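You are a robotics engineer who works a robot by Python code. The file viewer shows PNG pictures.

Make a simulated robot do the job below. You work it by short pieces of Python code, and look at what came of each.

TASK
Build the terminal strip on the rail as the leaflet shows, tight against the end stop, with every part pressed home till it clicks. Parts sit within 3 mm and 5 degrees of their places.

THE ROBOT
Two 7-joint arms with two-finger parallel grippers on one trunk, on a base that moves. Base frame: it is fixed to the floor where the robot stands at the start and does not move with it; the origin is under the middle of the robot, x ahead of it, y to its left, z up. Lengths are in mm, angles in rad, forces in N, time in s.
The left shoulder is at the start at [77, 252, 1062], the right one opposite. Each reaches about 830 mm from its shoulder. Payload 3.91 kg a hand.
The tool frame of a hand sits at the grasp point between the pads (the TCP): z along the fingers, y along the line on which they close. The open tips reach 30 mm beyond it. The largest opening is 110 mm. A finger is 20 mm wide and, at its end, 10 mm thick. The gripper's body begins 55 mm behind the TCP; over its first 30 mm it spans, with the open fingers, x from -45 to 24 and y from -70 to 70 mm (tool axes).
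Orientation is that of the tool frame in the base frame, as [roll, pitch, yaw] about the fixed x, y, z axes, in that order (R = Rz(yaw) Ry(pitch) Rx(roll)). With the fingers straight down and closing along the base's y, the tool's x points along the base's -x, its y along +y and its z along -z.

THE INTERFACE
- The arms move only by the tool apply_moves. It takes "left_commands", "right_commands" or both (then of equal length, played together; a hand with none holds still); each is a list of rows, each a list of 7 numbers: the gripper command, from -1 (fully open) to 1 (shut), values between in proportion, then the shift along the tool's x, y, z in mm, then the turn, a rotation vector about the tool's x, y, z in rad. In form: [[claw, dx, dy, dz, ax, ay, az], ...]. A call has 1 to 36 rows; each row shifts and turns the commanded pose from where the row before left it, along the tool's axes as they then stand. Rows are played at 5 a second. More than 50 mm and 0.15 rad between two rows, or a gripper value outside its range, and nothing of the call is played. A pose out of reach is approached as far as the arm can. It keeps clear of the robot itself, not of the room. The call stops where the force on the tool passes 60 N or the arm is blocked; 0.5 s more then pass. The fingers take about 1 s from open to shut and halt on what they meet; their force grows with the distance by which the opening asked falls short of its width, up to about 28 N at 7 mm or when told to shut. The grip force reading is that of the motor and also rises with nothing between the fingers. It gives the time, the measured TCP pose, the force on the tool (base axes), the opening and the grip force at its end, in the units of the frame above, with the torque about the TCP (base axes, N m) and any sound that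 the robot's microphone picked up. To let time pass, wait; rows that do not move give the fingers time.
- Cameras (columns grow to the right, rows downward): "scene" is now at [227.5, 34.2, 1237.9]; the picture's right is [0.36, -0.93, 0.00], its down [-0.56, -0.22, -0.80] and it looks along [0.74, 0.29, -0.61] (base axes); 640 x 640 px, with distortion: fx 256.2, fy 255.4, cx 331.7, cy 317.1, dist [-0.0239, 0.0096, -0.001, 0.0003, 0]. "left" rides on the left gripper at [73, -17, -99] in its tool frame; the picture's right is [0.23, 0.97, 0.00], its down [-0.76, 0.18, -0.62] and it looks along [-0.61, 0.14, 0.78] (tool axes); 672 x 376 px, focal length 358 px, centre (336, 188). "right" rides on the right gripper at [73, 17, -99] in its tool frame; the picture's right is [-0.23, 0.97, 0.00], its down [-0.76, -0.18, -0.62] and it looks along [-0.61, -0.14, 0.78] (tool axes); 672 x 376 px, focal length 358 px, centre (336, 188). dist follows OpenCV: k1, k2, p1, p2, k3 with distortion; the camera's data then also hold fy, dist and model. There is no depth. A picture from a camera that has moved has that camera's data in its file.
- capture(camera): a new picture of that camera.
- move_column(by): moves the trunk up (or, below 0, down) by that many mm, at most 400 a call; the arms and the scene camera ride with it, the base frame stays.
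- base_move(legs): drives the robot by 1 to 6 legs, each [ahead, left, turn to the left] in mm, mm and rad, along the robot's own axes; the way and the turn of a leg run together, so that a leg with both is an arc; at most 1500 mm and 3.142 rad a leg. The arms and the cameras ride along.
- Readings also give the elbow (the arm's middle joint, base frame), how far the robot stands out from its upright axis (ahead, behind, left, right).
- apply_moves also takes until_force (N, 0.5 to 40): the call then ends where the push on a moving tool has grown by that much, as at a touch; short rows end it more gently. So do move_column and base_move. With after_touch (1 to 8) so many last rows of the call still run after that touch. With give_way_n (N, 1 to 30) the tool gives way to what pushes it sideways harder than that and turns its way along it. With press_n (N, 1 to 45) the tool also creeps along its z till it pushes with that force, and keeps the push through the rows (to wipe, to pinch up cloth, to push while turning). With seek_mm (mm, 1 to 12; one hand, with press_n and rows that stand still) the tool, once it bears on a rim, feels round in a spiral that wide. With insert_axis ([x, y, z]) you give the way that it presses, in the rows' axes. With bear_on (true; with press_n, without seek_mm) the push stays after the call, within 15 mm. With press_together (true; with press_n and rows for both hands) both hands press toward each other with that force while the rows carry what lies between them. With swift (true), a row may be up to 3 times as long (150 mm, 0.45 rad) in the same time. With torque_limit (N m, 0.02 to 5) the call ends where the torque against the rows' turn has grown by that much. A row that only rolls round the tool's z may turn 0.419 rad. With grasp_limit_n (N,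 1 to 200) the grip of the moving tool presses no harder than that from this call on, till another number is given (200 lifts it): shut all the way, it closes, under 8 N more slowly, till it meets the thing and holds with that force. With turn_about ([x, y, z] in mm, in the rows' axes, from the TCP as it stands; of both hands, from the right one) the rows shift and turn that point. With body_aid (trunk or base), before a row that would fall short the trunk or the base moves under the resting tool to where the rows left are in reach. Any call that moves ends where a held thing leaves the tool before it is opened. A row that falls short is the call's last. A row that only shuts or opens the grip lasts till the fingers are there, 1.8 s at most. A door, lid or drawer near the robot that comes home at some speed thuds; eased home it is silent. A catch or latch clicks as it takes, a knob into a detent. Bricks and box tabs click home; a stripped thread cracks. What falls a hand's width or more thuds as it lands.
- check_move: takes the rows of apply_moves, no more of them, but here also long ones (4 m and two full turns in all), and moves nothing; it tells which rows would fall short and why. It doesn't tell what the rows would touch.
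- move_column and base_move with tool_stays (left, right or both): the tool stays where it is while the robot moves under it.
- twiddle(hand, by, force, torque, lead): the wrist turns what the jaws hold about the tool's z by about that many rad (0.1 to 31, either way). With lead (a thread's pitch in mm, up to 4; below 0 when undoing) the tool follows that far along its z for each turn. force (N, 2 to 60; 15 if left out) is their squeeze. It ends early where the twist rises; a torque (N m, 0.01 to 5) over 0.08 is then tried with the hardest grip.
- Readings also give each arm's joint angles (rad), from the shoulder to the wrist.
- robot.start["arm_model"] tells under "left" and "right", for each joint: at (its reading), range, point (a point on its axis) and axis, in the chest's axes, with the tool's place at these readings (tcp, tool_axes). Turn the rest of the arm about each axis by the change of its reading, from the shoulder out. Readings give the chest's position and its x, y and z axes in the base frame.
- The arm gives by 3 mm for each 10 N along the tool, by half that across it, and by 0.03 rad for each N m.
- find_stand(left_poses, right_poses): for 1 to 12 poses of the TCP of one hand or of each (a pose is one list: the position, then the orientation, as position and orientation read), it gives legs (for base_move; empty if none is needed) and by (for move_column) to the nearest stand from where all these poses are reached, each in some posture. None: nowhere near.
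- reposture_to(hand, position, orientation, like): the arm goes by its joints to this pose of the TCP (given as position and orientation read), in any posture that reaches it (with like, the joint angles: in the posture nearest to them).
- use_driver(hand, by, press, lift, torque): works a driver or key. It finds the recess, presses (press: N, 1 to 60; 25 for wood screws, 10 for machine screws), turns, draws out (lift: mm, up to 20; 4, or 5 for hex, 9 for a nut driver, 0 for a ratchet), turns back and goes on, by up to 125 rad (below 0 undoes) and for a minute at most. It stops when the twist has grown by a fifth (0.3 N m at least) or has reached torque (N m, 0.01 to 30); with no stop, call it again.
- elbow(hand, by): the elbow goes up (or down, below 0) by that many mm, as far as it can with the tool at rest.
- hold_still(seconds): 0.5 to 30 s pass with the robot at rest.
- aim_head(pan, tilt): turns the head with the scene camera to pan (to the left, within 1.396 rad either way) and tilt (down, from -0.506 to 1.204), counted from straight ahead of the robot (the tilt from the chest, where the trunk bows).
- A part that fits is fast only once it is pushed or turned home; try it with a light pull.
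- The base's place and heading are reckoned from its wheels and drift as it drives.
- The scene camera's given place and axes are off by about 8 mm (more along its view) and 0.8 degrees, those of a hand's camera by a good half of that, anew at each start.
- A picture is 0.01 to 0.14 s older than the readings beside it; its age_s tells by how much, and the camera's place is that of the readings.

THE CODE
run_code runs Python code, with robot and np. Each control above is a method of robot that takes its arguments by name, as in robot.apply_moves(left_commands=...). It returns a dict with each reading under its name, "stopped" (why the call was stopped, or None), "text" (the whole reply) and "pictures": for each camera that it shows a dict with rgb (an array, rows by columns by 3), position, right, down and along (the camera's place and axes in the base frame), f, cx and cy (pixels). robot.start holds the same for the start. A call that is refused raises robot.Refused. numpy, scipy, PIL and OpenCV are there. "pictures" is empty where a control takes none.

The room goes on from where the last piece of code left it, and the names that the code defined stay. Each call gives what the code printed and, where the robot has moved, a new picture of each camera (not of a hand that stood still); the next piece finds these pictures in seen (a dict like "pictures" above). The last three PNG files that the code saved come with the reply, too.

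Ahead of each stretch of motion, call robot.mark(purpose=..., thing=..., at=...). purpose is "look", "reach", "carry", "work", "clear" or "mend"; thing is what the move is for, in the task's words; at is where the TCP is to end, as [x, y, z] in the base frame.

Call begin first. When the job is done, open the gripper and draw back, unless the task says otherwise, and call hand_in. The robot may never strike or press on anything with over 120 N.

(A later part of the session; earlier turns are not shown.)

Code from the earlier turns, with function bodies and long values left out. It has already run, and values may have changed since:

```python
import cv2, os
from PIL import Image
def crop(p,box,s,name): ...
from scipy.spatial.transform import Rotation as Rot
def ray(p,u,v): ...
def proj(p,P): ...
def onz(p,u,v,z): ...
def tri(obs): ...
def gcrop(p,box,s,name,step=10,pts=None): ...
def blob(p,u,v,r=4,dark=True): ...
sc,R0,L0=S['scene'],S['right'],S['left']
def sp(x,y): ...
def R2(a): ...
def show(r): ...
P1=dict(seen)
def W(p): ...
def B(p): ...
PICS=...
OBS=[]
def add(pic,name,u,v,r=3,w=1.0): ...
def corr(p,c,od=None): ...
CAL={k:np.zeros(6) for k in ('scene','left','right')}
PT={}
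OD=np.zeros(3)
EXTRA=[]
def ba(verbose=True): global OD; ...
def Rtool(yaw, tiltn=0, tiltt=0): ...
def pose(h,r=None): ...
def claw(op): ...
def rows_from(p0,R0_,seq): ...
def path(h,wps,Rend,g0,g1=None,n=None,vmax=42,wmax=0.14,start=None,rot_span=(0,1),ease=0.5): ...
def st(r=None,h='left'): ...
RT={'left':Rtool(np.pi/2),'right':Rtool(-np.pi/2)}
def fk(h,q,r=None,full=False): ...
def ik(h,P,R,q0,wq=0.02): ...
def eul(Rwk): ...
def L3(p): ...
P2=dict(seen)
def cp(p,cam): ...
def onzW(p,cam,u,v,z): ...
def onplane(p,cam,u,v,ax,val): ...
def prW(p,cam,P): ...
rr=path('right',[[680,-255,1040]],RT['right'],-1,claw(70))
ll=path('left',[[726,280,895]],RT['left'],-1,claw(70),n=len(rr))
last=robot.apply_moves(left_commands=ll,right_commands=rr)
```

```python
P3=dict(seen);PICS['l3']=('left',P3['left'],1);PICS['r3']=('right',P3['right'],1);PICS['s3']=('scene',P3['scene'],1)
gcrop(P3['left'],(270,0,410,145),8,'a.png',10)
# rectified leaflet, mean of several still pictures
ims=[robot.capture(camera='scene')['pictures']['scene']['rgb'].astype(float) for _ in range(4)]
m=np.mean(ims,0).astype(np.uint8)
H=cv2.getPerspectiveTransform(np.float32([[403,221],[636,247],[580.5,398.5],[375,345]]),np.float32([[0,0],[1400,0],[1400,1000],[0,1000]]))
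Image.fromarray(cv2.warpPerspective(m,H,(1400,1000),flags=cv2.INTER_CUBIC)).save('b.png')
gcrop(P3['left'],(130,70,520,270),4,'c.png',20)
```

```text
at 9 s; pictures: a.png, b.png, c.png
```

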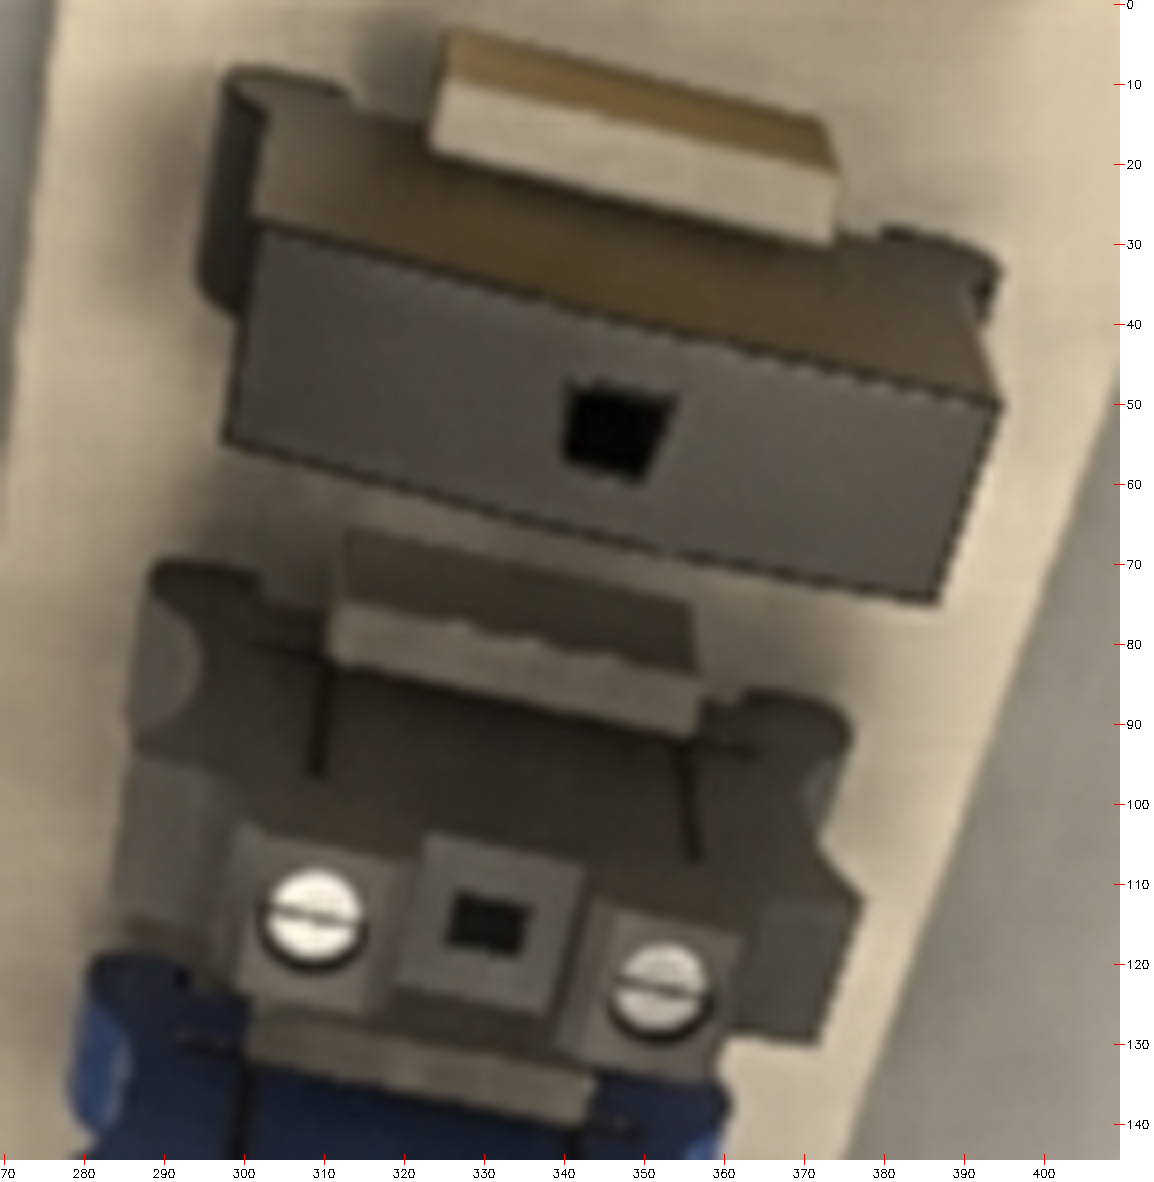

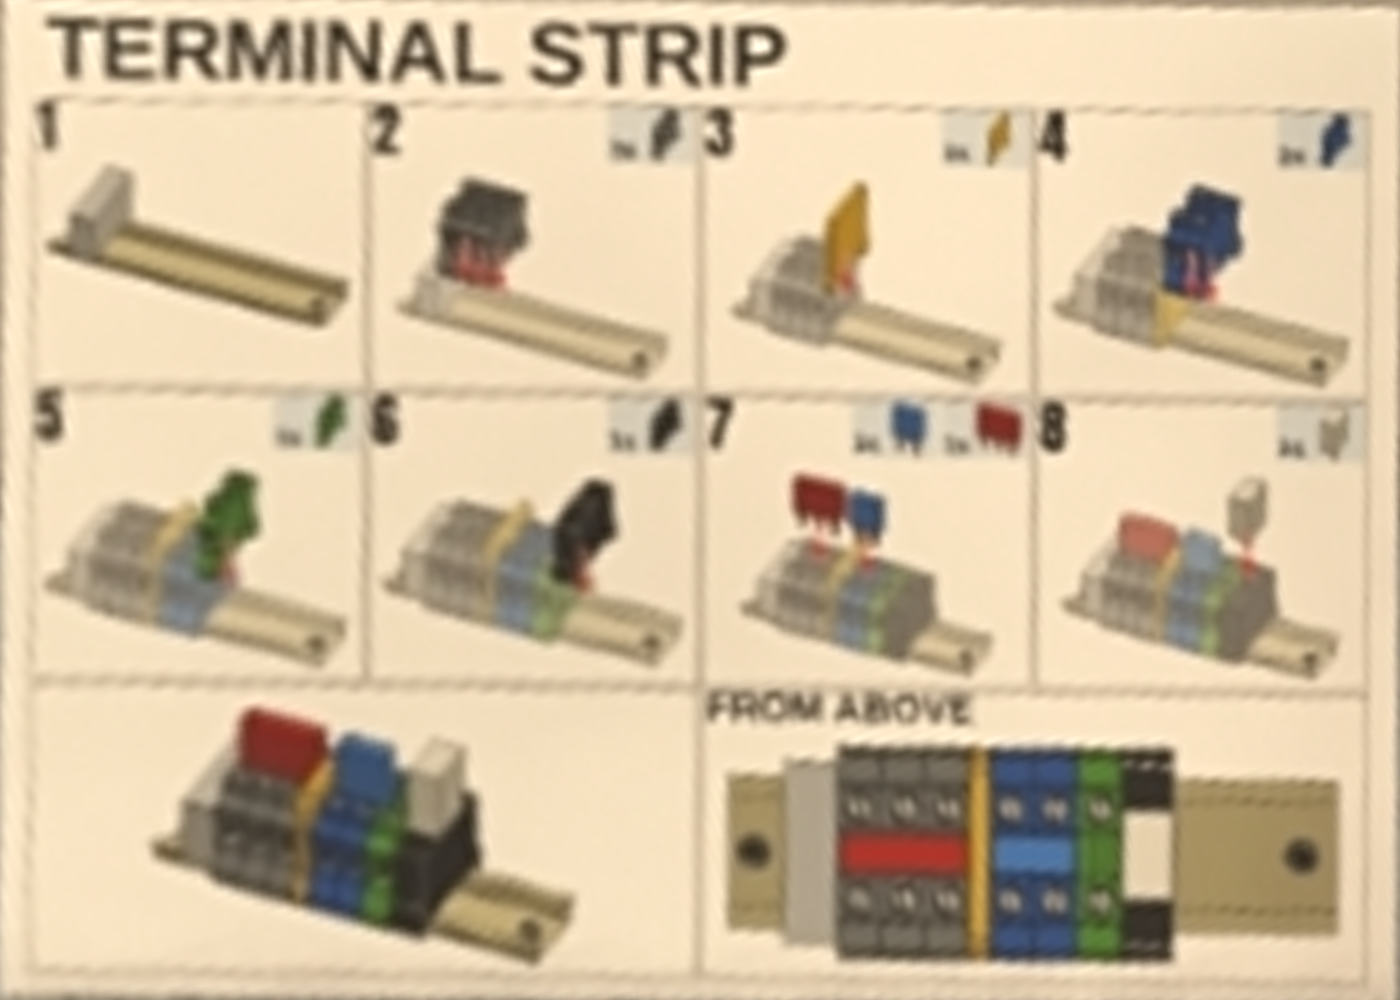

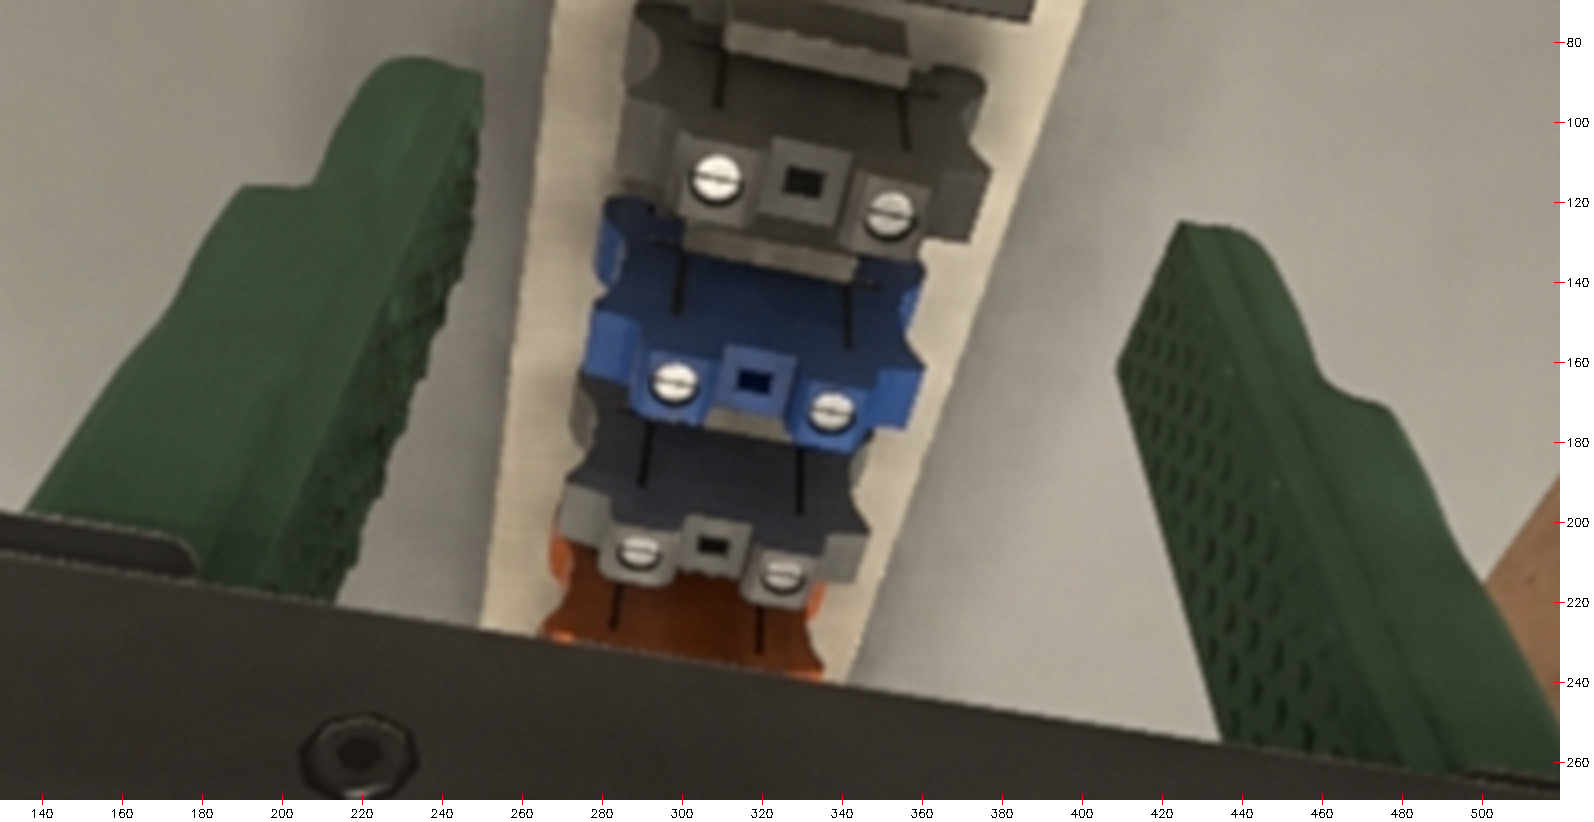

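```python
def multi(items,name,s=8,step=10):
    ims=[]
    for p,box,*rest in items:
        gcrop(p,box,s,'_t.png',step,rest[0] if rest else None);ims.append(np.array(Image.open('_t.png')))
    H=max(i.shape[0] for i in ims)
    Image.fromarray(np.hstack([np.pad(i,((0,H-i.shape[0]),(0,0),(0,0)),constant_values=255) for i in ims])).save(name);os.remove('_t.png')
def toolpts(p,r,h,pts):
    P,R=pose(h,r);return prW(p,h,[P+R@np.array(x) for x in pts])
r3=last
tips=lambda o:[(sx*10,sy*o/2,30) for sy in(-1,1) for sx in (1,-1)]
uv3=toolpts(P3['left'],r3,'left',tips(70.1));uv2=toolpts(P3['left'],r3,'left',tips(110.1));print(uv3,uv2)
multi([(P2['left'],(165,65,215,145),uv2),(P3['left'],(220,75,270,155),uv3),(P3['left'],(395,110,445,190),uv3),(P2['left'],(440,120,490,200),uv2)],'a.png',s=8)
for n,(u,v) in dict(h0=(346.5,53.3),h1=(330.4,115),h2=(318,165),h3=(307.7,206)).items(): add('l3',n,u,v,0)
print(blob(P3['left'],346.5,53.3,9),blob(P3['left'],330.4,115,7),blob(P3['left'],318,165,6),blob(P3['left'],307.7,206,5))
add('r3','jNR',377,91,4);add('r3','jFR',411,83,4)
ba()
```

```text
[[251.65  90.24]
 [247.66 134.63]
 [423.48 126.55]
 [406.6  165.3 ]] [[197.8   78.86]
 [198.22 125.09]
 [468.19 136.  ]
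 [448.25 173.34]]
(np.float64(346.0718745241358), np.float64(53.41859973267008)) (np.float64(330.4679498049856), np.float64(115.12480922502968)) (np.float64(318.1247837960856), np.float64(164.9185707783341)) (np.float64(307.7994441442137), np.float64(206.04193623098897))
scene [ 6.7  -0.6  11.64] [ 0.57  0.28 -0.27]
left [-0.79  3.04 -1.23] [-0.29  0.15  0.35]
right [-0.4  -6.08 -4.65] [ 0.15 -0.06 -0.  ]
od [-2.04 -1.56] 0.0028758232474415625
TFL [753.49 487.86 806.74] [0.83 0.93 3.27]
TFR [752.55 204.08 806.74] [0.75 0.82 3.27]
TNL [699.48 488.05 806.75] [0.82 0.9  3.27]
TNR [698.54 204.27 806.76] [0.75 0.76 3.27]
bFL [781.57 127.82 804.29] [0.78 0.8  3.33]
bFR [780.12 -75.3  804.28] [0.81 0.75 3.33]
bNL [687.69 128.46 804.28] [0.65 0.71 3.32]
bNR [686.26 -74.67 804.29] [0.65 0.67 3.33]
h0 [724.99 256.1  841.11] [0.79 0.78 3.41]
h1 [725.32 286.23 840.35] [0.76 0.79 3.35]
h2 [725.45 316.15 840.31] [0.74 0.81 3.29]
h3 [725.62 346.27 839.9 ] [0.73 0.83 3.26]
h4 [725.74 376.22 840.12] [0.76 0.89 3.31]
h5 [725.89 405.98 840.3 ] [0.77 0.94 3.3 ]
h6 [726.03 436.46 839.65] [0.8  1.01 3.3 ]
jFL [ 739.68 -140.71  803.25] [0.76 0.73 3.39]
jFR [ 738.49 -323.76  803.26] [0.94 0.96 3.39]
jNL [ 705.79 -140.5   803.26] [0.71 0.69 3.39]
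jNR [ 704.6  -323.53  803.26] [0.89 0.94 3.39]
rL [734.58  90.2  831.49] [0.73 0.79 3.38]
rR [732.98 -35.06 831.49] [0.76 0.74 3.38]
l0 rms 0.09 []
l1 rms 0.19 []
l2 rms 0.07 []
l3 rms 0.04 []
r0 rms 0.12 []
r1 rms 0.10 []
r3 rms 0.04 []
s0 rms 0.13 []
s1 rms 0.14 []
at 9 s; pictures: a.png
```

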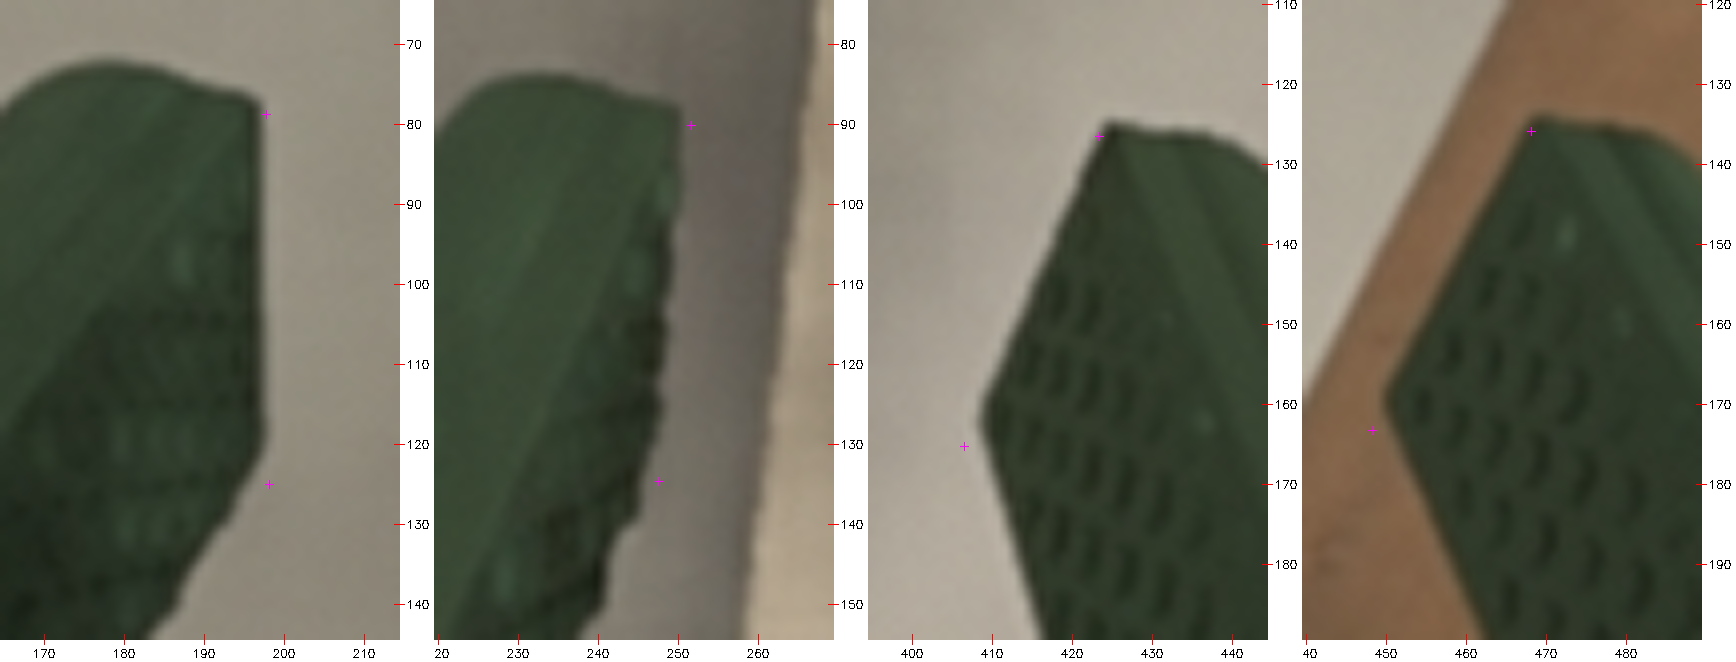

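```python
import inspect
def camtool(h,p,r):
    P,R=pose(h,r);q={}
    q['position']=R.T@(W(p['position'])-P)
    for k in('right','down','along'): q[k]=R.T@W(p[k])
    q.update(f=p['f'],cx=p['cx'],cy=p['cy']);return q
CT={'left':camtool('left',P3['left'],r3),'right':camtool('right',P3['right'],r3)}
print(CT)
print(camtool('left',L0,robot.start),camtool('right',R0,robot.start))
u3=proj(corr(CT['right'],CAL['right']),tips(69.9));u1=proj(corr(CT['right'],CAL['right']),tips(109.9))
multi([(P1['right'],(185,145,235,205),u1),(P3['right'],(225,135,275,195),u3),(P3['right'],(400,100,450,160),u3),(P1['right'],(455,90,505,160),u1)],'a.png',s=8)
```

```text
{'left': {'position': array([ 74.42, -16.59, -98.11]), 'right': array([ 0.23,  0.97, -0.  ]), 'down': array([-0.76,  0.18, -0.62]), 'along': array([-0.61,  0.14,  0.78]), 'f': 358.4, 'cx': 336.0, 'cy': 188.0}, 'right': {'position': array([ 73.34,  17.24, -98.53]), 'right': array([-0.23,  0.97,  0.  ]), 'down': array([-0.76, -0.18, -0.62]), 'along': array([-0.61, -0.14,  0.78]), 'f': 358.4, 'cx': 336.0, 'cy': 188.0}}
{'position': array([ 73.83, -18.44, -97.36]), 'right': array([ 0.23,  0.97, -0.  ]), 'down': array([-0.76,  0.18, -0.62]), 'along': array([-0.61,  0.14,  0.78]), 'f': 358.4, 'cx': 336.0, 'cy': 188.0} {'position': array([ 72.01,  16.91, -96.75]), 'right': array([-0.23,  0.97,  0.  ]), 'down': array([-0.76, -0.18, -0.62]), 'along': array([-0.61, -0.14,  0.78]), 'f': 358.4, 'cx': 336.0, 'cy': 188.0}
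at 9 s; pictures: a.png
```

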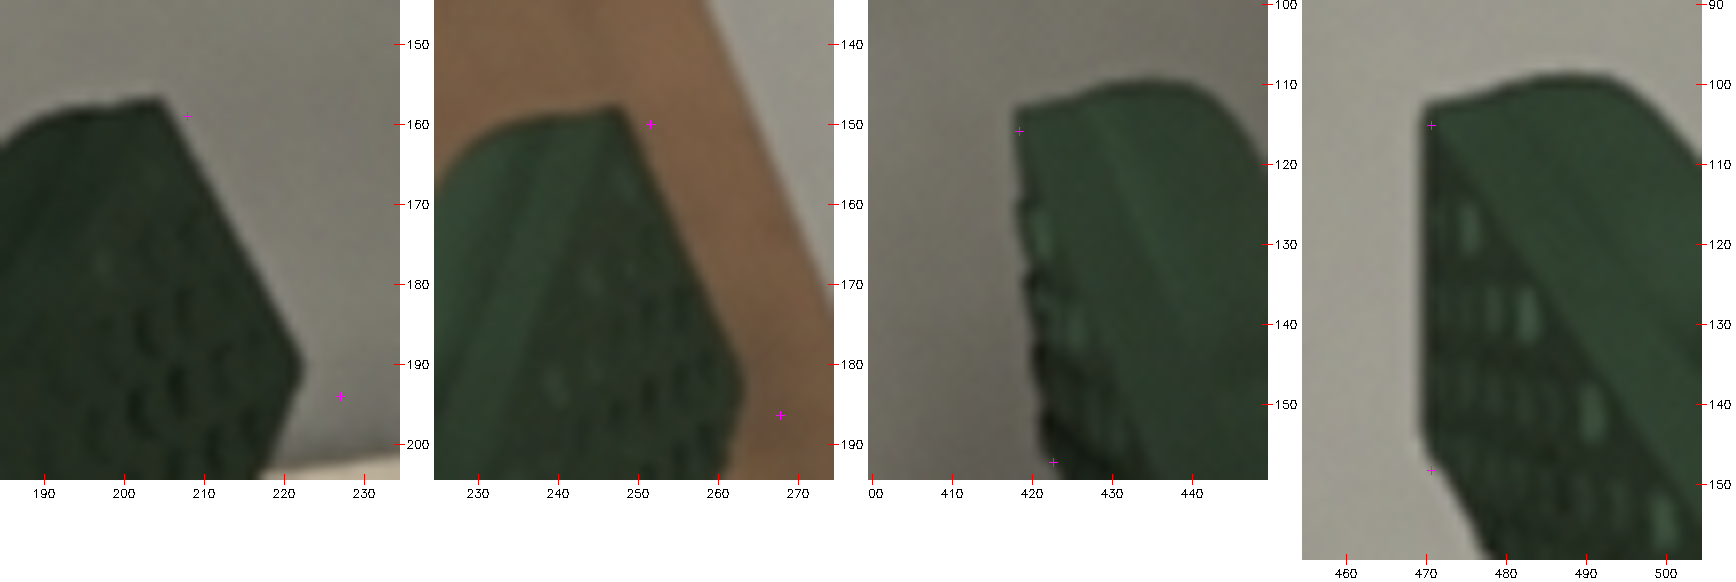

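```python
def tcpcam(h,p):
    Mt=np.c_[CT[h]['right'],CT[h]['down'],CT[h]['along']]
    Mw=np.c_[W(p['right']),W(p['down']),W(p['along'])]
    R=Mw@Mt.T
    return W(p['position'])-R@np.array([73,-17 if h=='left' else 17,-99.]),R
for h,p in (('left',L0),('left',P1['left']),('left',P2['left']),('left',P3['left']),('right',R0),('right',P1['right']),('right',P3['right'])):
    print(h,tcpcam(h,p)[0],p['position'])
print(pose('left',robot.start)[0],pose('right',robot.start)[0])
print(W([377.3, 504.5, 1141.5]),W([674.8, 179.8, 1088.8]))
print(pose('left')[0],pose('right')[0],fk('left',last['left_joint angles'])[0],fk('right',last['right_joint angles'])[0])
for i in range(2):
    c=robot.capture(camera='left');print(c.keys() if i==0 else '',c['pictures']['left']['position'],c.get('left_position'))
print(c['text'])
```

```text
left [ 365.11  306.76 1140.26] [ 211.6  365.4 1239.1]
left [ 482.47  403.84 1141.45] [ 309.5  470.3 1240.3]
left [715.42 260.26 998.84] [ 669.4  350.7 1098. ]
left [724.41 279.04 893.3 ] [674.2 371.  992.3]
right [ 486.36 -115.21 1086.92] [ 426.7   16.4 1185.9]
right [ 698.62   19.67 1088.22] [ 600.4  179.2 1187.2]
right [ 680.19 -256.16 1039.13] [ 720.3  -17.8 1138. ]
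[ 366.12  307.97 1141.8 ] [ 485.34 -115.08 1089.2 ]
[ 483.19  404.23 1141.5 ] [ 698.06   19.83 1088.8 ]
[724.8  280.46 894.2 ] [ 679.94 -256.51 1039.6 ] [724.79 279.48 895.02] [ 679.5 -257.4 1039.9]
dict_keys(['stopped', 'text', 'taken', 'pictures']) [674.2 371.  992.3] None
 [674.2 371.  992.3] None
taken
at 9 s; pictures: none, as the robot has not moved
```

```python
CT['left']['position']=np.array([73.8,-17.2,-98.2]);CT['right']['position']=np.array([72.7,17.1,-98.2])
TIP={'left':[(110.1,-1,1,197.3,76.5),(110.1,-1,-1,198,120.5),(110.1,1,1,468.3,133.6),(110.1,1,-1,449.2,169.3),(70.1,-1,1,250.7,87.6),(70.1,1,1,424.3,124.3),(70.1,1,-1,408,161.7)],
     'right':[(109.9,-1,1,205,156.3),(109.9,-1,-1,222.6,190.5),(69.9,-1,1,248.2,147.3),(69.9,-1,-1,263.6,182.5),(69.9,1,1,417.6,112.8),(109.9,1,1,469.3,102.5),(109.9,1,-1,469.4,144.8)]}
# pseudo point 'tip' = (half width, pad offset, tip z)
OBS.append(('l3','tip',0,0,0.0));PT['tip']=np.array([9.5,0.,30.])
def tipres(pt,c):
    w,d,z=pt['tip'];res=[[(z-30)/.4,d/.4]]
    for h in TIP:
        A=np.array(TIP[h]);P=np.c_[A[:,2]*w,A[:,1]*(A[:,0]/2+d),np.full(len(A),z)]
        res.append((proj(corr(CT[h],c[h]),P)-A[:,3:]).ravel()/.6)
    return np.concatenate(res)
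EXTRA[:]=[tipres]
ba();print(tipres(PT,CAL)*.6)
def rect(p,cam,origin,ex,ey,xr,yr,s,name,step=5,marks=None):
    xs=np.arange(xr[0],xr[1],1/s);ys=np.arange(yr[1],yr[0],-1/s)
    X,Y=np.meshgrid(xs,ys);P=np.array(origin,float)+X.reshape(-1,1)*np.array(ex,float)+Y.reshape(-1,1)*np.array(ey,float)
    uv=(prW(p,cam,P) if cam in CAL else proj(corr(CT[cam[:-1]],CAL[cam[:-1]]),P)).astype(np.float32)
    c=cv2.remap(np.ascontiguousarray(p['rgb']),uv[:,0].reshape(X.shape),uv[:,1].reshape(X.shape),cv2.INTER_CUBIC)
    c=(255*(c/255.)**0.75).astype(np.uint8)
    H,Wd=c.shape[:2];o=c.copy()
    c=cv2.copyMakeBorder(c,0,22,0,38,cv2.BORDER_CONSTANT,value=(255,255,255))
    for x in range(int(np.ceil(xr[0]/step))*step,int(xr[1])+1,step):
        Xp=int(round((x-xr[0])*s));cv2.line(c,(Xp,H-5),(Xp,H+4),(255,0,0),1);cv2.putText(c,str(x),(Xp-12,H+17),0,.38,(0,0,0),1)
        for y in range(int(np.ceil(yr[0]/step))*step,int(yr[1])+1,step):
            cv2.circle(c,(Xp,int(round((yr[1]-y)*s))),1,(255,0,255),-1)
    for y in range(int(np.ceil(yr[0]/step))*step,int(yr[1])+1,step):
        Yp=int(round((yr[1]-y)*s));cv2.line(c,(Wd-5,Yp),(Wd+4,Yp),(255,0,0),1);cv2.putText(c,str(y),(Wd+6,Yp+4),0,.38,(0,0,0),1)
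    for m in marks or []:
        cv2.polylines(c,[np.array([[(x-xr[0])*s,(yr[1]-y)*s] for x,y in m]).round().astype(np.int32)],False,(0,255,255),1)
    if name: Image.fromarray(c).save(name)
    return c
h=PT['h2']
rect(P3['left'],'left',[h[0],h[1]-5,0],[1,0,0],[0,0,1],(-32,32),(795,855),14,'a.png')
h=PT['h1']
rect(P3['left'],'left',[h[0],h[1]-5,0],[1,0,0],[0,0,1],(-32,32),(795,855),14,'b.png')
rect(P3['left'],'left',[0,0,h[2]],[1,0,0],[0,1,0],(695,755),(245,325),12,'c.png');
```

```text
scene [ 6.39 -1.18 11.03] [ 0.6   0.24 -0.38]
left [-0.49  3.98 -1.95] [-0.23  0.17  0.27]
right [ 0.79 -4.84 -5.36] [ 0.2  -0.08 -0.15]
od [-2.16 -1.7 ] 0.002384355895264498
TFL [752.91 488.16 807.54] [0.55 0.79 1.21]
TFR [752.43 204.49 807.54] [0.58 0.64 1.21]
TNL [698.89 488.26 807.54] [0.58 0.76 1.2 ]
TNR [698.41 204.59 807.55] [0.62 0.61 1.21]
bFL [781.56 128.25 805.18] [0.6  0.55 1.36]
bFR [780.55 -74.91 805.17] [0.6  0.5  1.36]
bNL [687.66 128.69 805.17] [0.49 0.51 1.35]
bNR [686.67 -74.48 805.17] [0.47 0.47 1.35]
h0 [724.71 256.29 841.88] [0.31 0.48 1.43]
h1 [725.01 286.45 841.13] [0.31 0.57 1.32]
h2 [725.09 316.41 841.09] [0.32 0.65 1.25]
h3 [725.23 346.55 840.68] [0.34 0.7  1.19]
h4 [725.3  376.51 840.91] [0.43 0.78 1.3 ]
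h5 [725.41 406.28 841.09] [0.47 0.84 1.28]
h6 [725.51 436.76 840.44] [0.51 0.92 1.3 ]
jFL [ 740.14 -140.42  804.36] [0.57 0.54 1.47]
jFR [ 739.31 -323.8   804.37] [0.62 0.87 1.47]
jNL [ 706.25 -140.27  804.37] [0.53 0.53 1.47]
jNR [ 705.42 -323.65  804.37] [0.58 0.86 1.47]
rL [734.63  90.62 832.49] [0.54 0.5  1.48]
rR [733.31 -34.68 832.49] [0.58 0.46 1.48]
tip [ 9.61  0.58 30.02] [0.09 0.23 0.4 ]
l0 rms 0.08 []
l1 rms 0.19 []
l2 rms 0.07 []
l3 rms 225.93 [('tip', array([ 703.7, -123.4]))]
r0 rms 0.14 []
r1 rms 0.10 []
r3 rms 0.04 []
s0 rms 0.12 []
s1 rms 0.15 []
[ 0.03  0.86  0.11 -0.22 -0.15  0.26  0.12  0.    0.2   0.23  0.15 -0.01 -0.21 -0.07 -0.05 -0.21 -0.41  0.09  0.54 -0.18 -0.04  0.22  0.34  0.19
 -0.31  0.31  0.1   0.01  0.1  -0.58]
at 9 s; pictures: a.png, b.png, c.png
```

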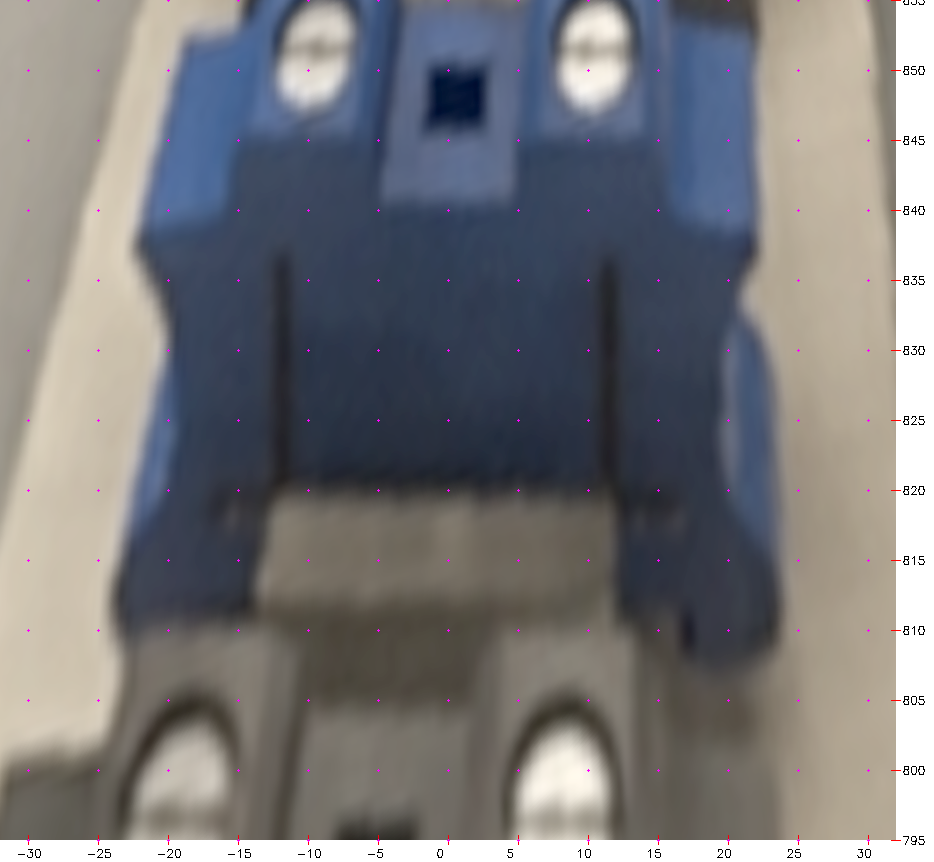

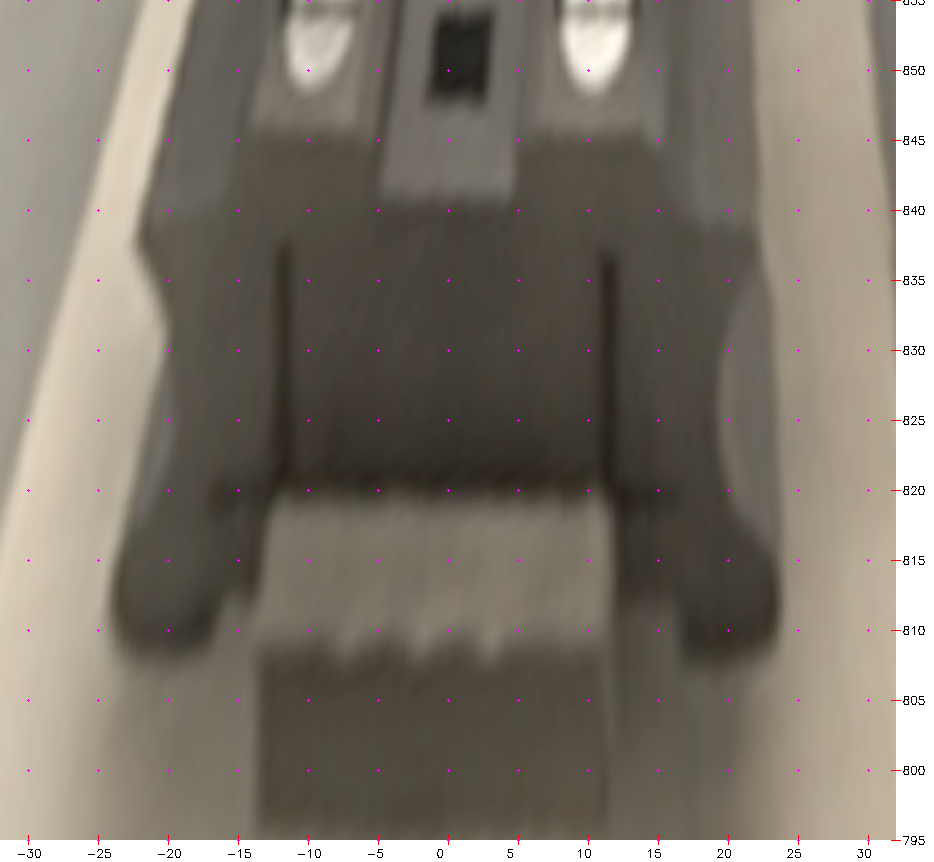

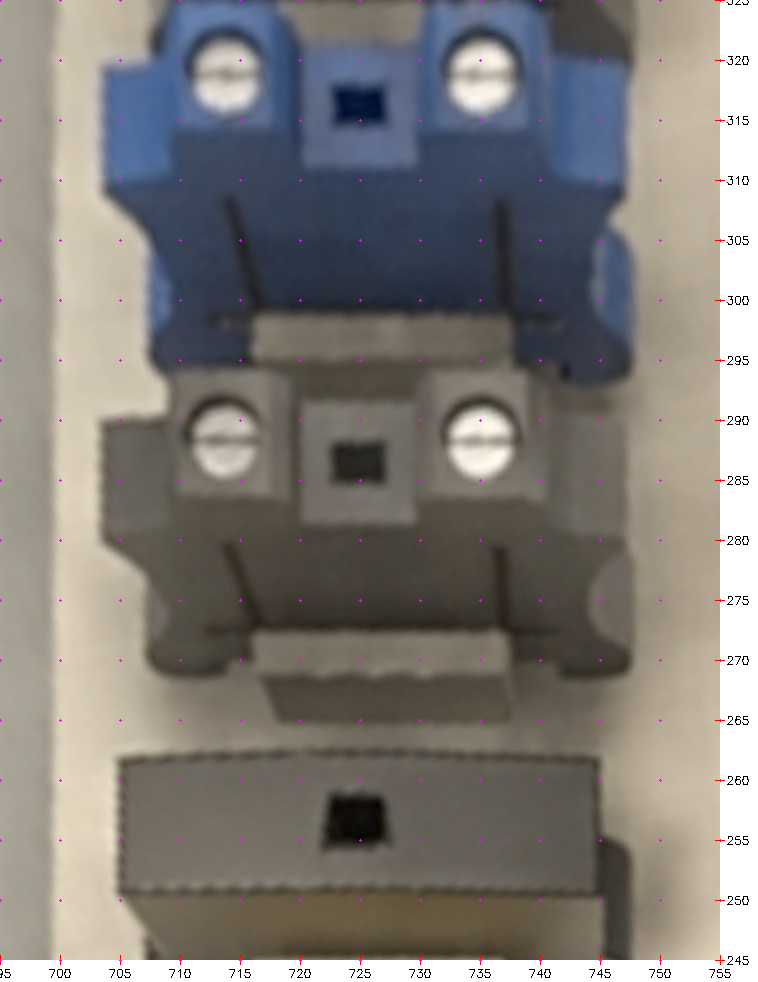

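```python
def tcpcam(h,p):
    Mt=np.c_[CT[h]['right'],CT[h]['down'],CT[h]['along']]
    Mw=np.c_[W(p['right']),W(p['down']),W(p['along'])]
    U,_,Vt=np.linalg.svd(Mw@Mt.T);R=U@Vt
    return W(p['position'])-R@CT[h]['position'],R
def cap(h,n=1):
    ps=[robot.capture(camera=h)['pictures'][h] for _ in range(n)]
    p=dict(ps[-1]);p['rgb']=np.mean([q['rgb'].astype(float) for q in ps],0).round().astype(np.uint8);return p
def go(h,rows,**kw):
    global last
    last=robot.apply_moves(**{h+'_commands':rows},**kw);st(h=h);return last
_st=st
def st(r=None,h='left'):
    r=r or last
    p,R=pose(h,r)
    e=Rot.from_matrix(R@RT[h].T).as_rotvec()
    print(h,'t=%.1f'%r['clock'],'p',p,'rot',np.degrees(e),'F',W(r[h+'_ft_force']),'M',W(r[h+'_moment']),'open',r[h+'_opening'],'grip',r[h+'_grip_force'],'stopped',r['stopped'])
    extra=[l for l in r['text'].split('\n') if not any(l.startswith(k) for k in ('clock','left_','right_','trunk travel','robot x','stands out','chest','head pan','left joints allow','right joints allow'))]
    if extra: print('   ',extra)
    if r.get('pictures') and h in r['pictures']: print('    cam-tcp',tcpcam(h,r['pictures'][h])[0])
cur=tcpcam('left',P3['left']);print(cur[0])
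tg=np.array([PT['h1'][0],PT['h1'][1]-6.3,854.])
robot.mark(purpose="reach",thing="grey terminal block",at=L3(B(tg)))
go('left',path('left',[tg],RT['left'],claw(70),claw(58),n=4,start=cur));
```

```text
[724.2  279.85 894.11]
left t=10.2 p [725.04 281.02 856.5 ] rot [ 0.    0.03 -0.01] F [-0.57 -1.1  -0.7 ] M [0.   0.   0.03] open 57.7 grip 0.1 stopped None
at 10 s; pictures: scene, left
```

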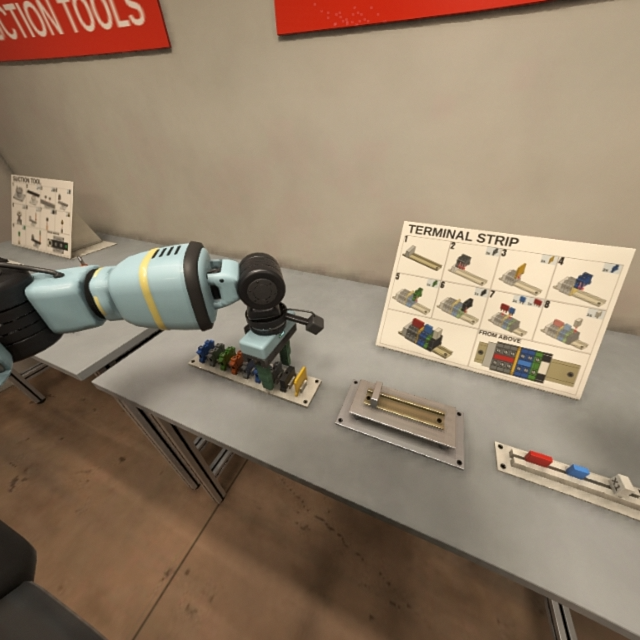

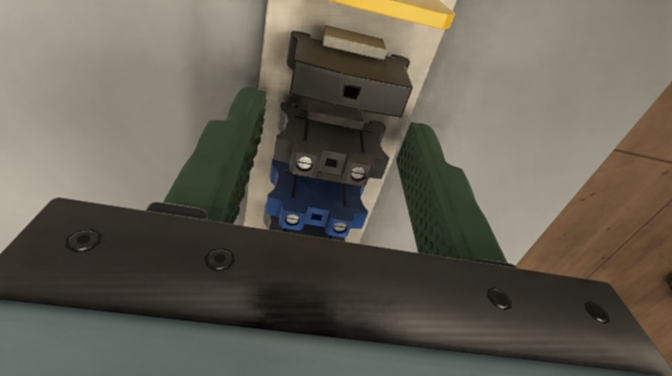

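```python
P4=dict(seen);PICS['l4']=('left',P4['left'],1)
print(tcpcam('left',P4['left'])[0], fk('left',last['left_joint angles'])[0])
c=cap('left');print(tcpcam('left',c)[0])
add('l4','h0',351,92,10);add('l4','h1',331,163,8);add('l4','h2',317,217,7)
print(OBS[-3:])
def pred(p,cam,n): return prW(p,cam,PT[n])[0]
print([pred(P4['left'],'left',n) for n in('h0','h1','h2')])
ba()
P,R=tcpcam('left',P4['left']);print('h1 in tool',R.T@(PT['h1']-P))
gcrop(P4['left'],(230,70,450,240),6,'a.png',10)
```

```text
[725.21 279.7  853.4 ] [724.3  279.82 854.18]
[725.21 279.7  853.4 ]
[('l4', 'h0', np.float64(350.8620060519758), np.float64(91.687833748665), 1.0), ('l4', 'h1', np.float64(330.8196319777878), np.float64(162.44307681424692), 1.0), ('l4', 'h2', np.float64(316.1005867206956), np.float64(216.70672407243256), 1.0)]
[array([352.64,  94.76]), array([332.15, 164.84]), array([317.06, 219.02])]
scene [ 6.12 -0.82 11.06] [ 0.6   0.26 -0.4 ]
left [-0.54  4.16 -1.87] [-0.16  0.2   0.26]
right [ 0.83 -4.81 -5.19] [ 0.22 -0.1  -0.16]
od [-2.25 -1.82] 0.0024388674234188524
TFL [753.01 488.57 806.59] [0.53 0.76 1.11]
TFR [752.65 204.73 806.6 ] [0.57 0.62 1.12]
TNL [698.91 488.64 806.6 ] [0.55 0.74 1.11]
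TNR [698.55 204.79 806.61] [0.61 0.6  1.12]
bFL [781.67 128.31 804.53] [0.59 0.54 1.3 ]
bFR [780.68 -75.05 804.52] [0.6  0.49 1.3 ]
bNL [687.68 128.74 804.52] [0.48 0.51 1.3 ]
bNR [686.7  -74.62 804.53] [0.47 0.47 1.3 ]
h0 [724.92 256.38 840.57] [0.27 0.47 1.28]
h1 [725.19 286.57 840.21] [0.27 0.55 1.13]
h2 [725.22 316.63 840.08] [0.28 0.61 1.07]
h3 [725.38 346.77 839.82] [0.31 0.69 1.11]
h4 [725.42 376.77 840.06] [0.41 0.77 1.23]
h5 [725.51 406.58 840.24] [0.44 0.82 1.21]
h6 [725.6  437.1  839.59] [0.48 0.9  1.23]
jFL [ 740.15 -140.57  803.87] [0.57 0.54 1.44]
jFR [ 739.31 -324.07  803.88] [0.62 0.87 1.44]
jNL [ 706.23 -140.43  803.88] [0.53 0.52 1.44]
jNR [ 705.39 -323.92  803.89] [0.58 0.85 1.44]
rL [734.74  90.66 831.83] [0.54 0.49 1.42]
rR [733.42 -34.78 831.83] [0.58 0.46 1.42]
tip [ 9.59  0.55 30.02] [0.09 0.23 0.4 ]
l0 rms 0.11 []
l1 rms 0.20 []
l2 rms 0.06 []
l3 rms 225.73 [('tip', array([ 703.3, -122. ]))]
l4 rms 0.07 []
r0 rms 0.14 []
r1 rms 0.11 []
r3 rms 0.04 []
s0 rms 0.12 []
s1 rms 0.15 []
h1 in tool [-6.84  0.04 13.2 ]
at 10 s; pictures: a.png
```

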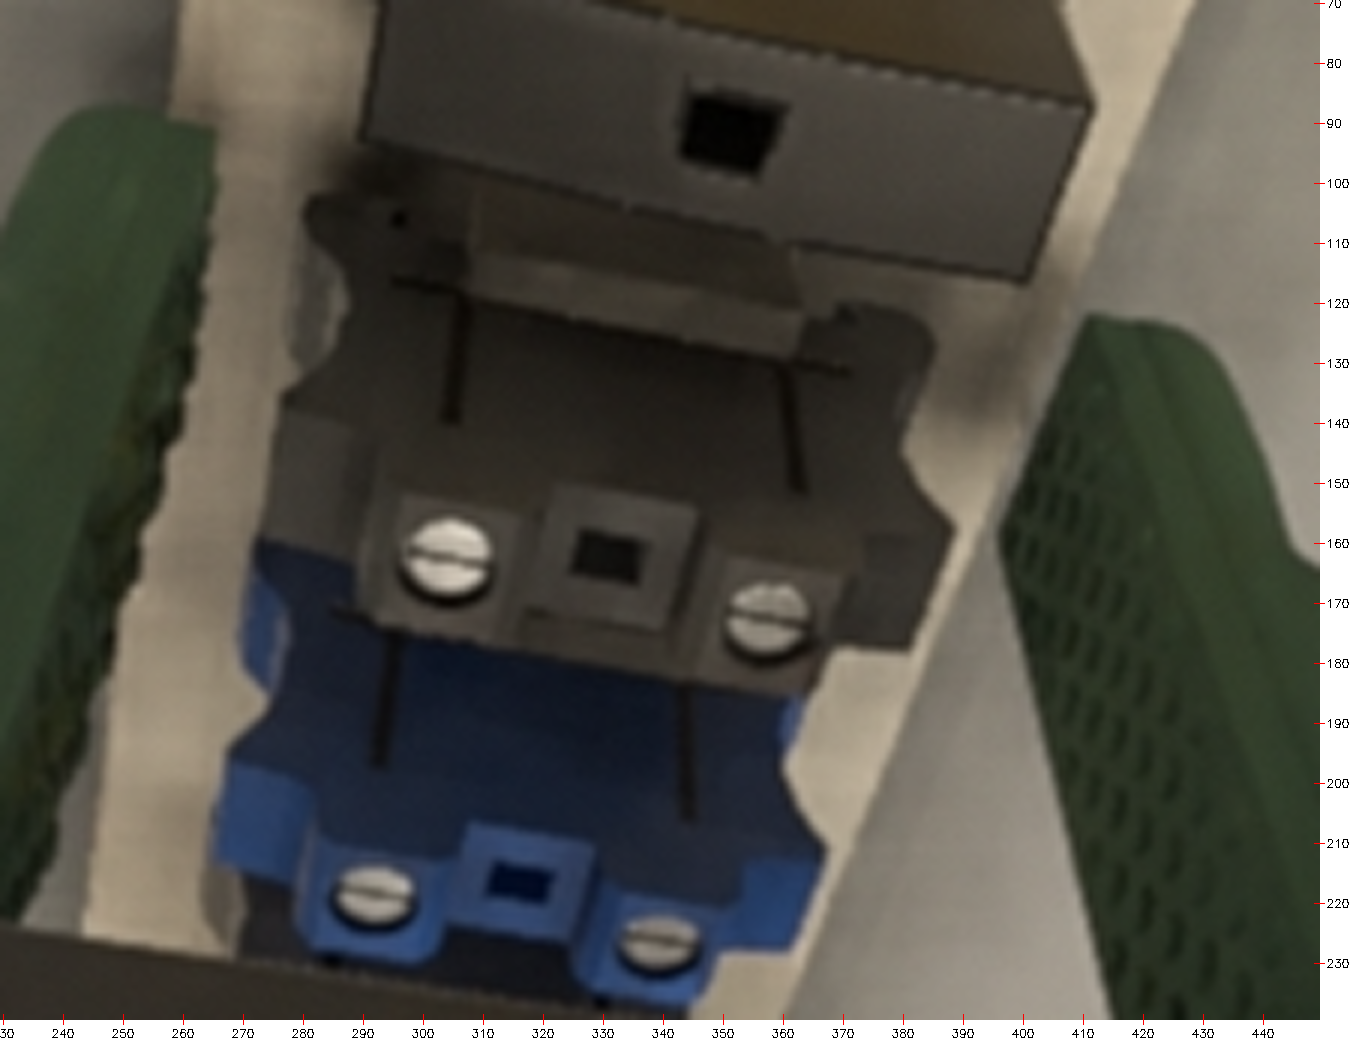

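```python
def tray_(h,u,v): return ray(corr(CT[h],CAL[h]),u,v)
def tplane(h,u,v,ax,val):
    o,d=tray_(h,u,v);return o+d*(val-o[ax])/d[ax]
for z in (12,13,14,15): print(z,tplane('left',330.8,162.44,2,z),tplane('left',304.3,162.5,2,z-4),tplane('left',357.4,172.7,2,z-4))
for pic,z in (('l2',844),('l3',844)):
    p=PICS[pic][1]
    uv={'l2':[(300.3,66.8),(328.2,73.1)],'l3':[(308.6,114.3),(352,123.1)]}[pic]
    a,b=[onzW(p,'left',*x,z) for x in uv];print(a,b,np.linalg.norm(a-b))
```

```text
12 [-5.56 -0.57 12.  ] [ -5.07 -10.78   8.  ] [-5.23  9.77  8.  ]
13 [-6.23 -0.42 13.  ] [ -5.77 -10.72   9.  ] [-5.93 10.02  9.  ]
14 [-6.91 -0.28 14.  ] [ -6.47 -10.66  10.  ] [-6.62 10.26 10.  ]
15 [-7.58 -0.13 15.  ] [ -7.16 -10.6   11.  ] [-7.32 10.51 11.  ]
[735.18 286.35 844.  ] [714.47 286.34 844.  ] 20.70618875491083
[735.24 286.82 844.  ] [714.28 286.76 844.  ] 20.95820528871613
at 10 s; pictures: none, as the robot has not moved
```

```python
go('left',[[1,0,0,0,0,0,0]]);
c=cap('left');print(blob(c,331,163,8),blob(c,304,162,9,False),blob(c,357,172,9,False))
gcrop(c,(230,70,450,240),6,'a.png',10)
```

```text
left t=11.2 p [724.94 281.05 856.4 ] rot [ 0.    0.03 -0.01] F [-0.22 -0.05 -0.2 ] M [0.05 0.02 0.02] open 40.4 grip 28.4 stopped None
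(np.float64(331.41438442953927), np.float64(162.96195238980215)) (np.float64(305.252335920428), np.float64(162.45757667093662)) (np.float64(357.55459604682403), np.float64(172.6098911642953))
at 11 s; pictures: scene, left, a.png
```

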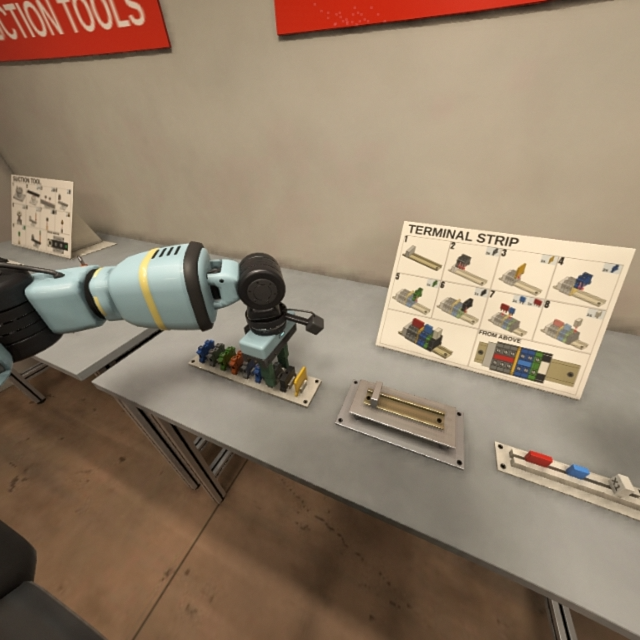

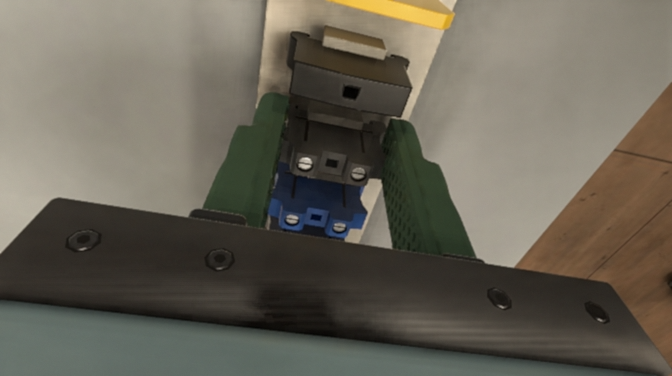

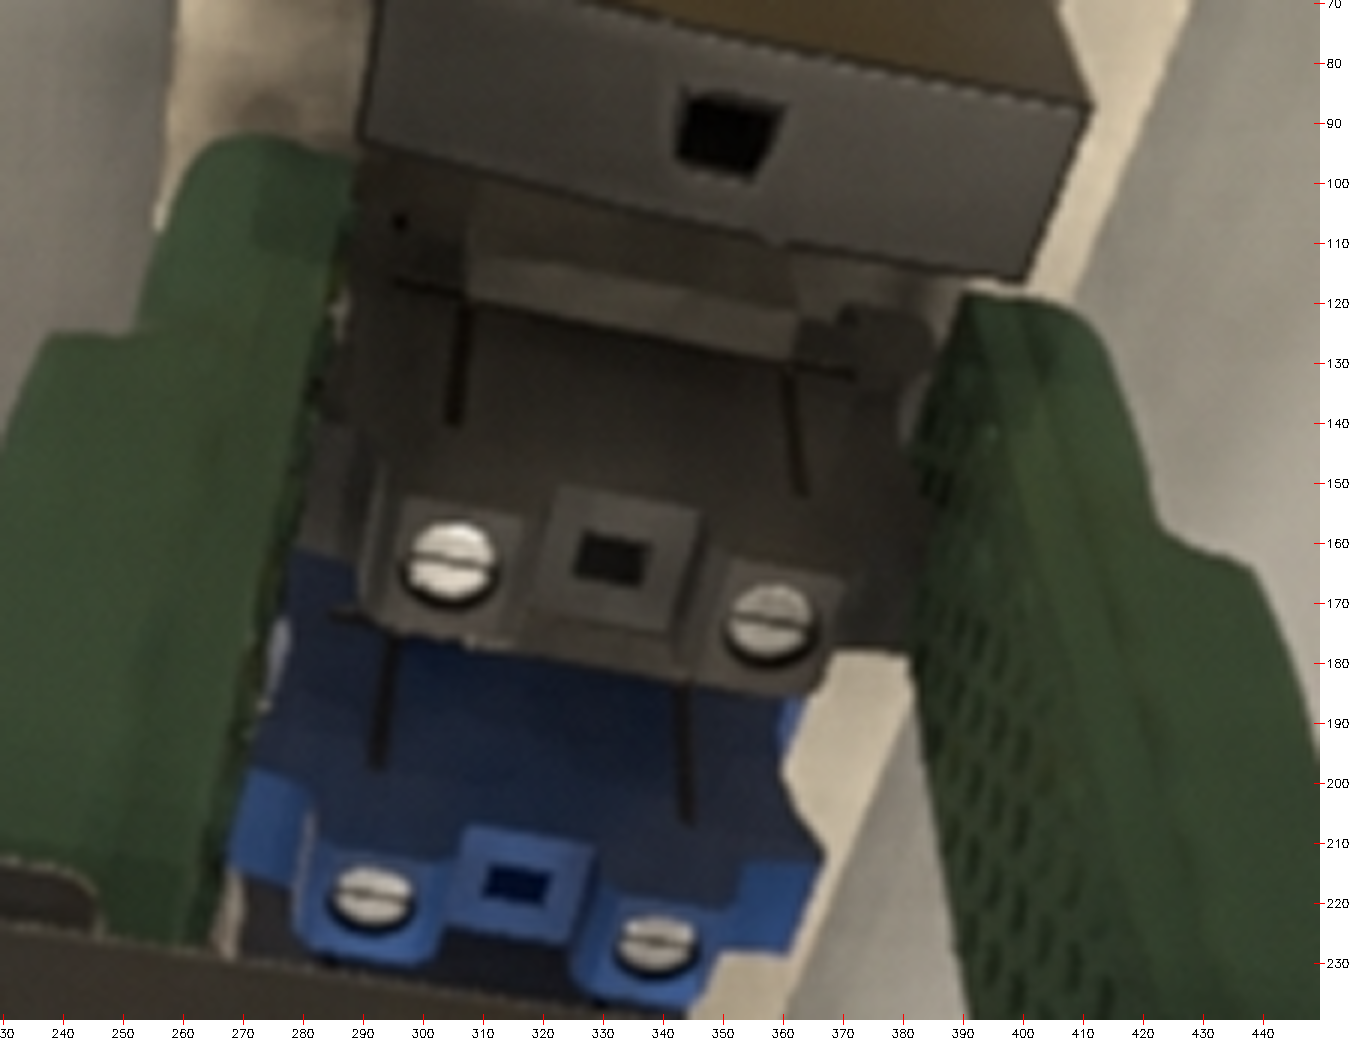

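```python
HELD=c
def cpk(k): 
    cam,p,s_=PICS[k];return corr(p,CAL[cam],OD if s_==0 else None)
for a,b in (((399.8,30),(587,148.5)),((412.2,27.5),(599,144.8)),((416.5,73.8),(600.5,172.7)),((405,76),(590,176))):
    X,e=tri([(cpk('r1'),*a),(cpk('r0'),*b)]);print(W(X),e)
rect(P1['right'],'right',[0,0,837],[0,-1,0],[1,0,0],(-110,60),(700,770),8,'a.png',10);
rect(P1['right'],'right',[0,0,866],[0,-1,0],[1,0,0],(-110,-40),(700,770),8,'b.png',10);
```

```text
[715.02  72.85 856.5 ] [0.22312580248377983, 0.22312580248370883]
[714.93  83.81 857.47] [0.15655286787043524, 0.15655286787067177]
[757.07  84.18 856.62] [0.5283711443726771, 0.5283711443728147]
[756.76  73.32 856.72] [0.440638270519206, 0.44063827051920335]
at 11 s; pictures: a.png, b.png
```

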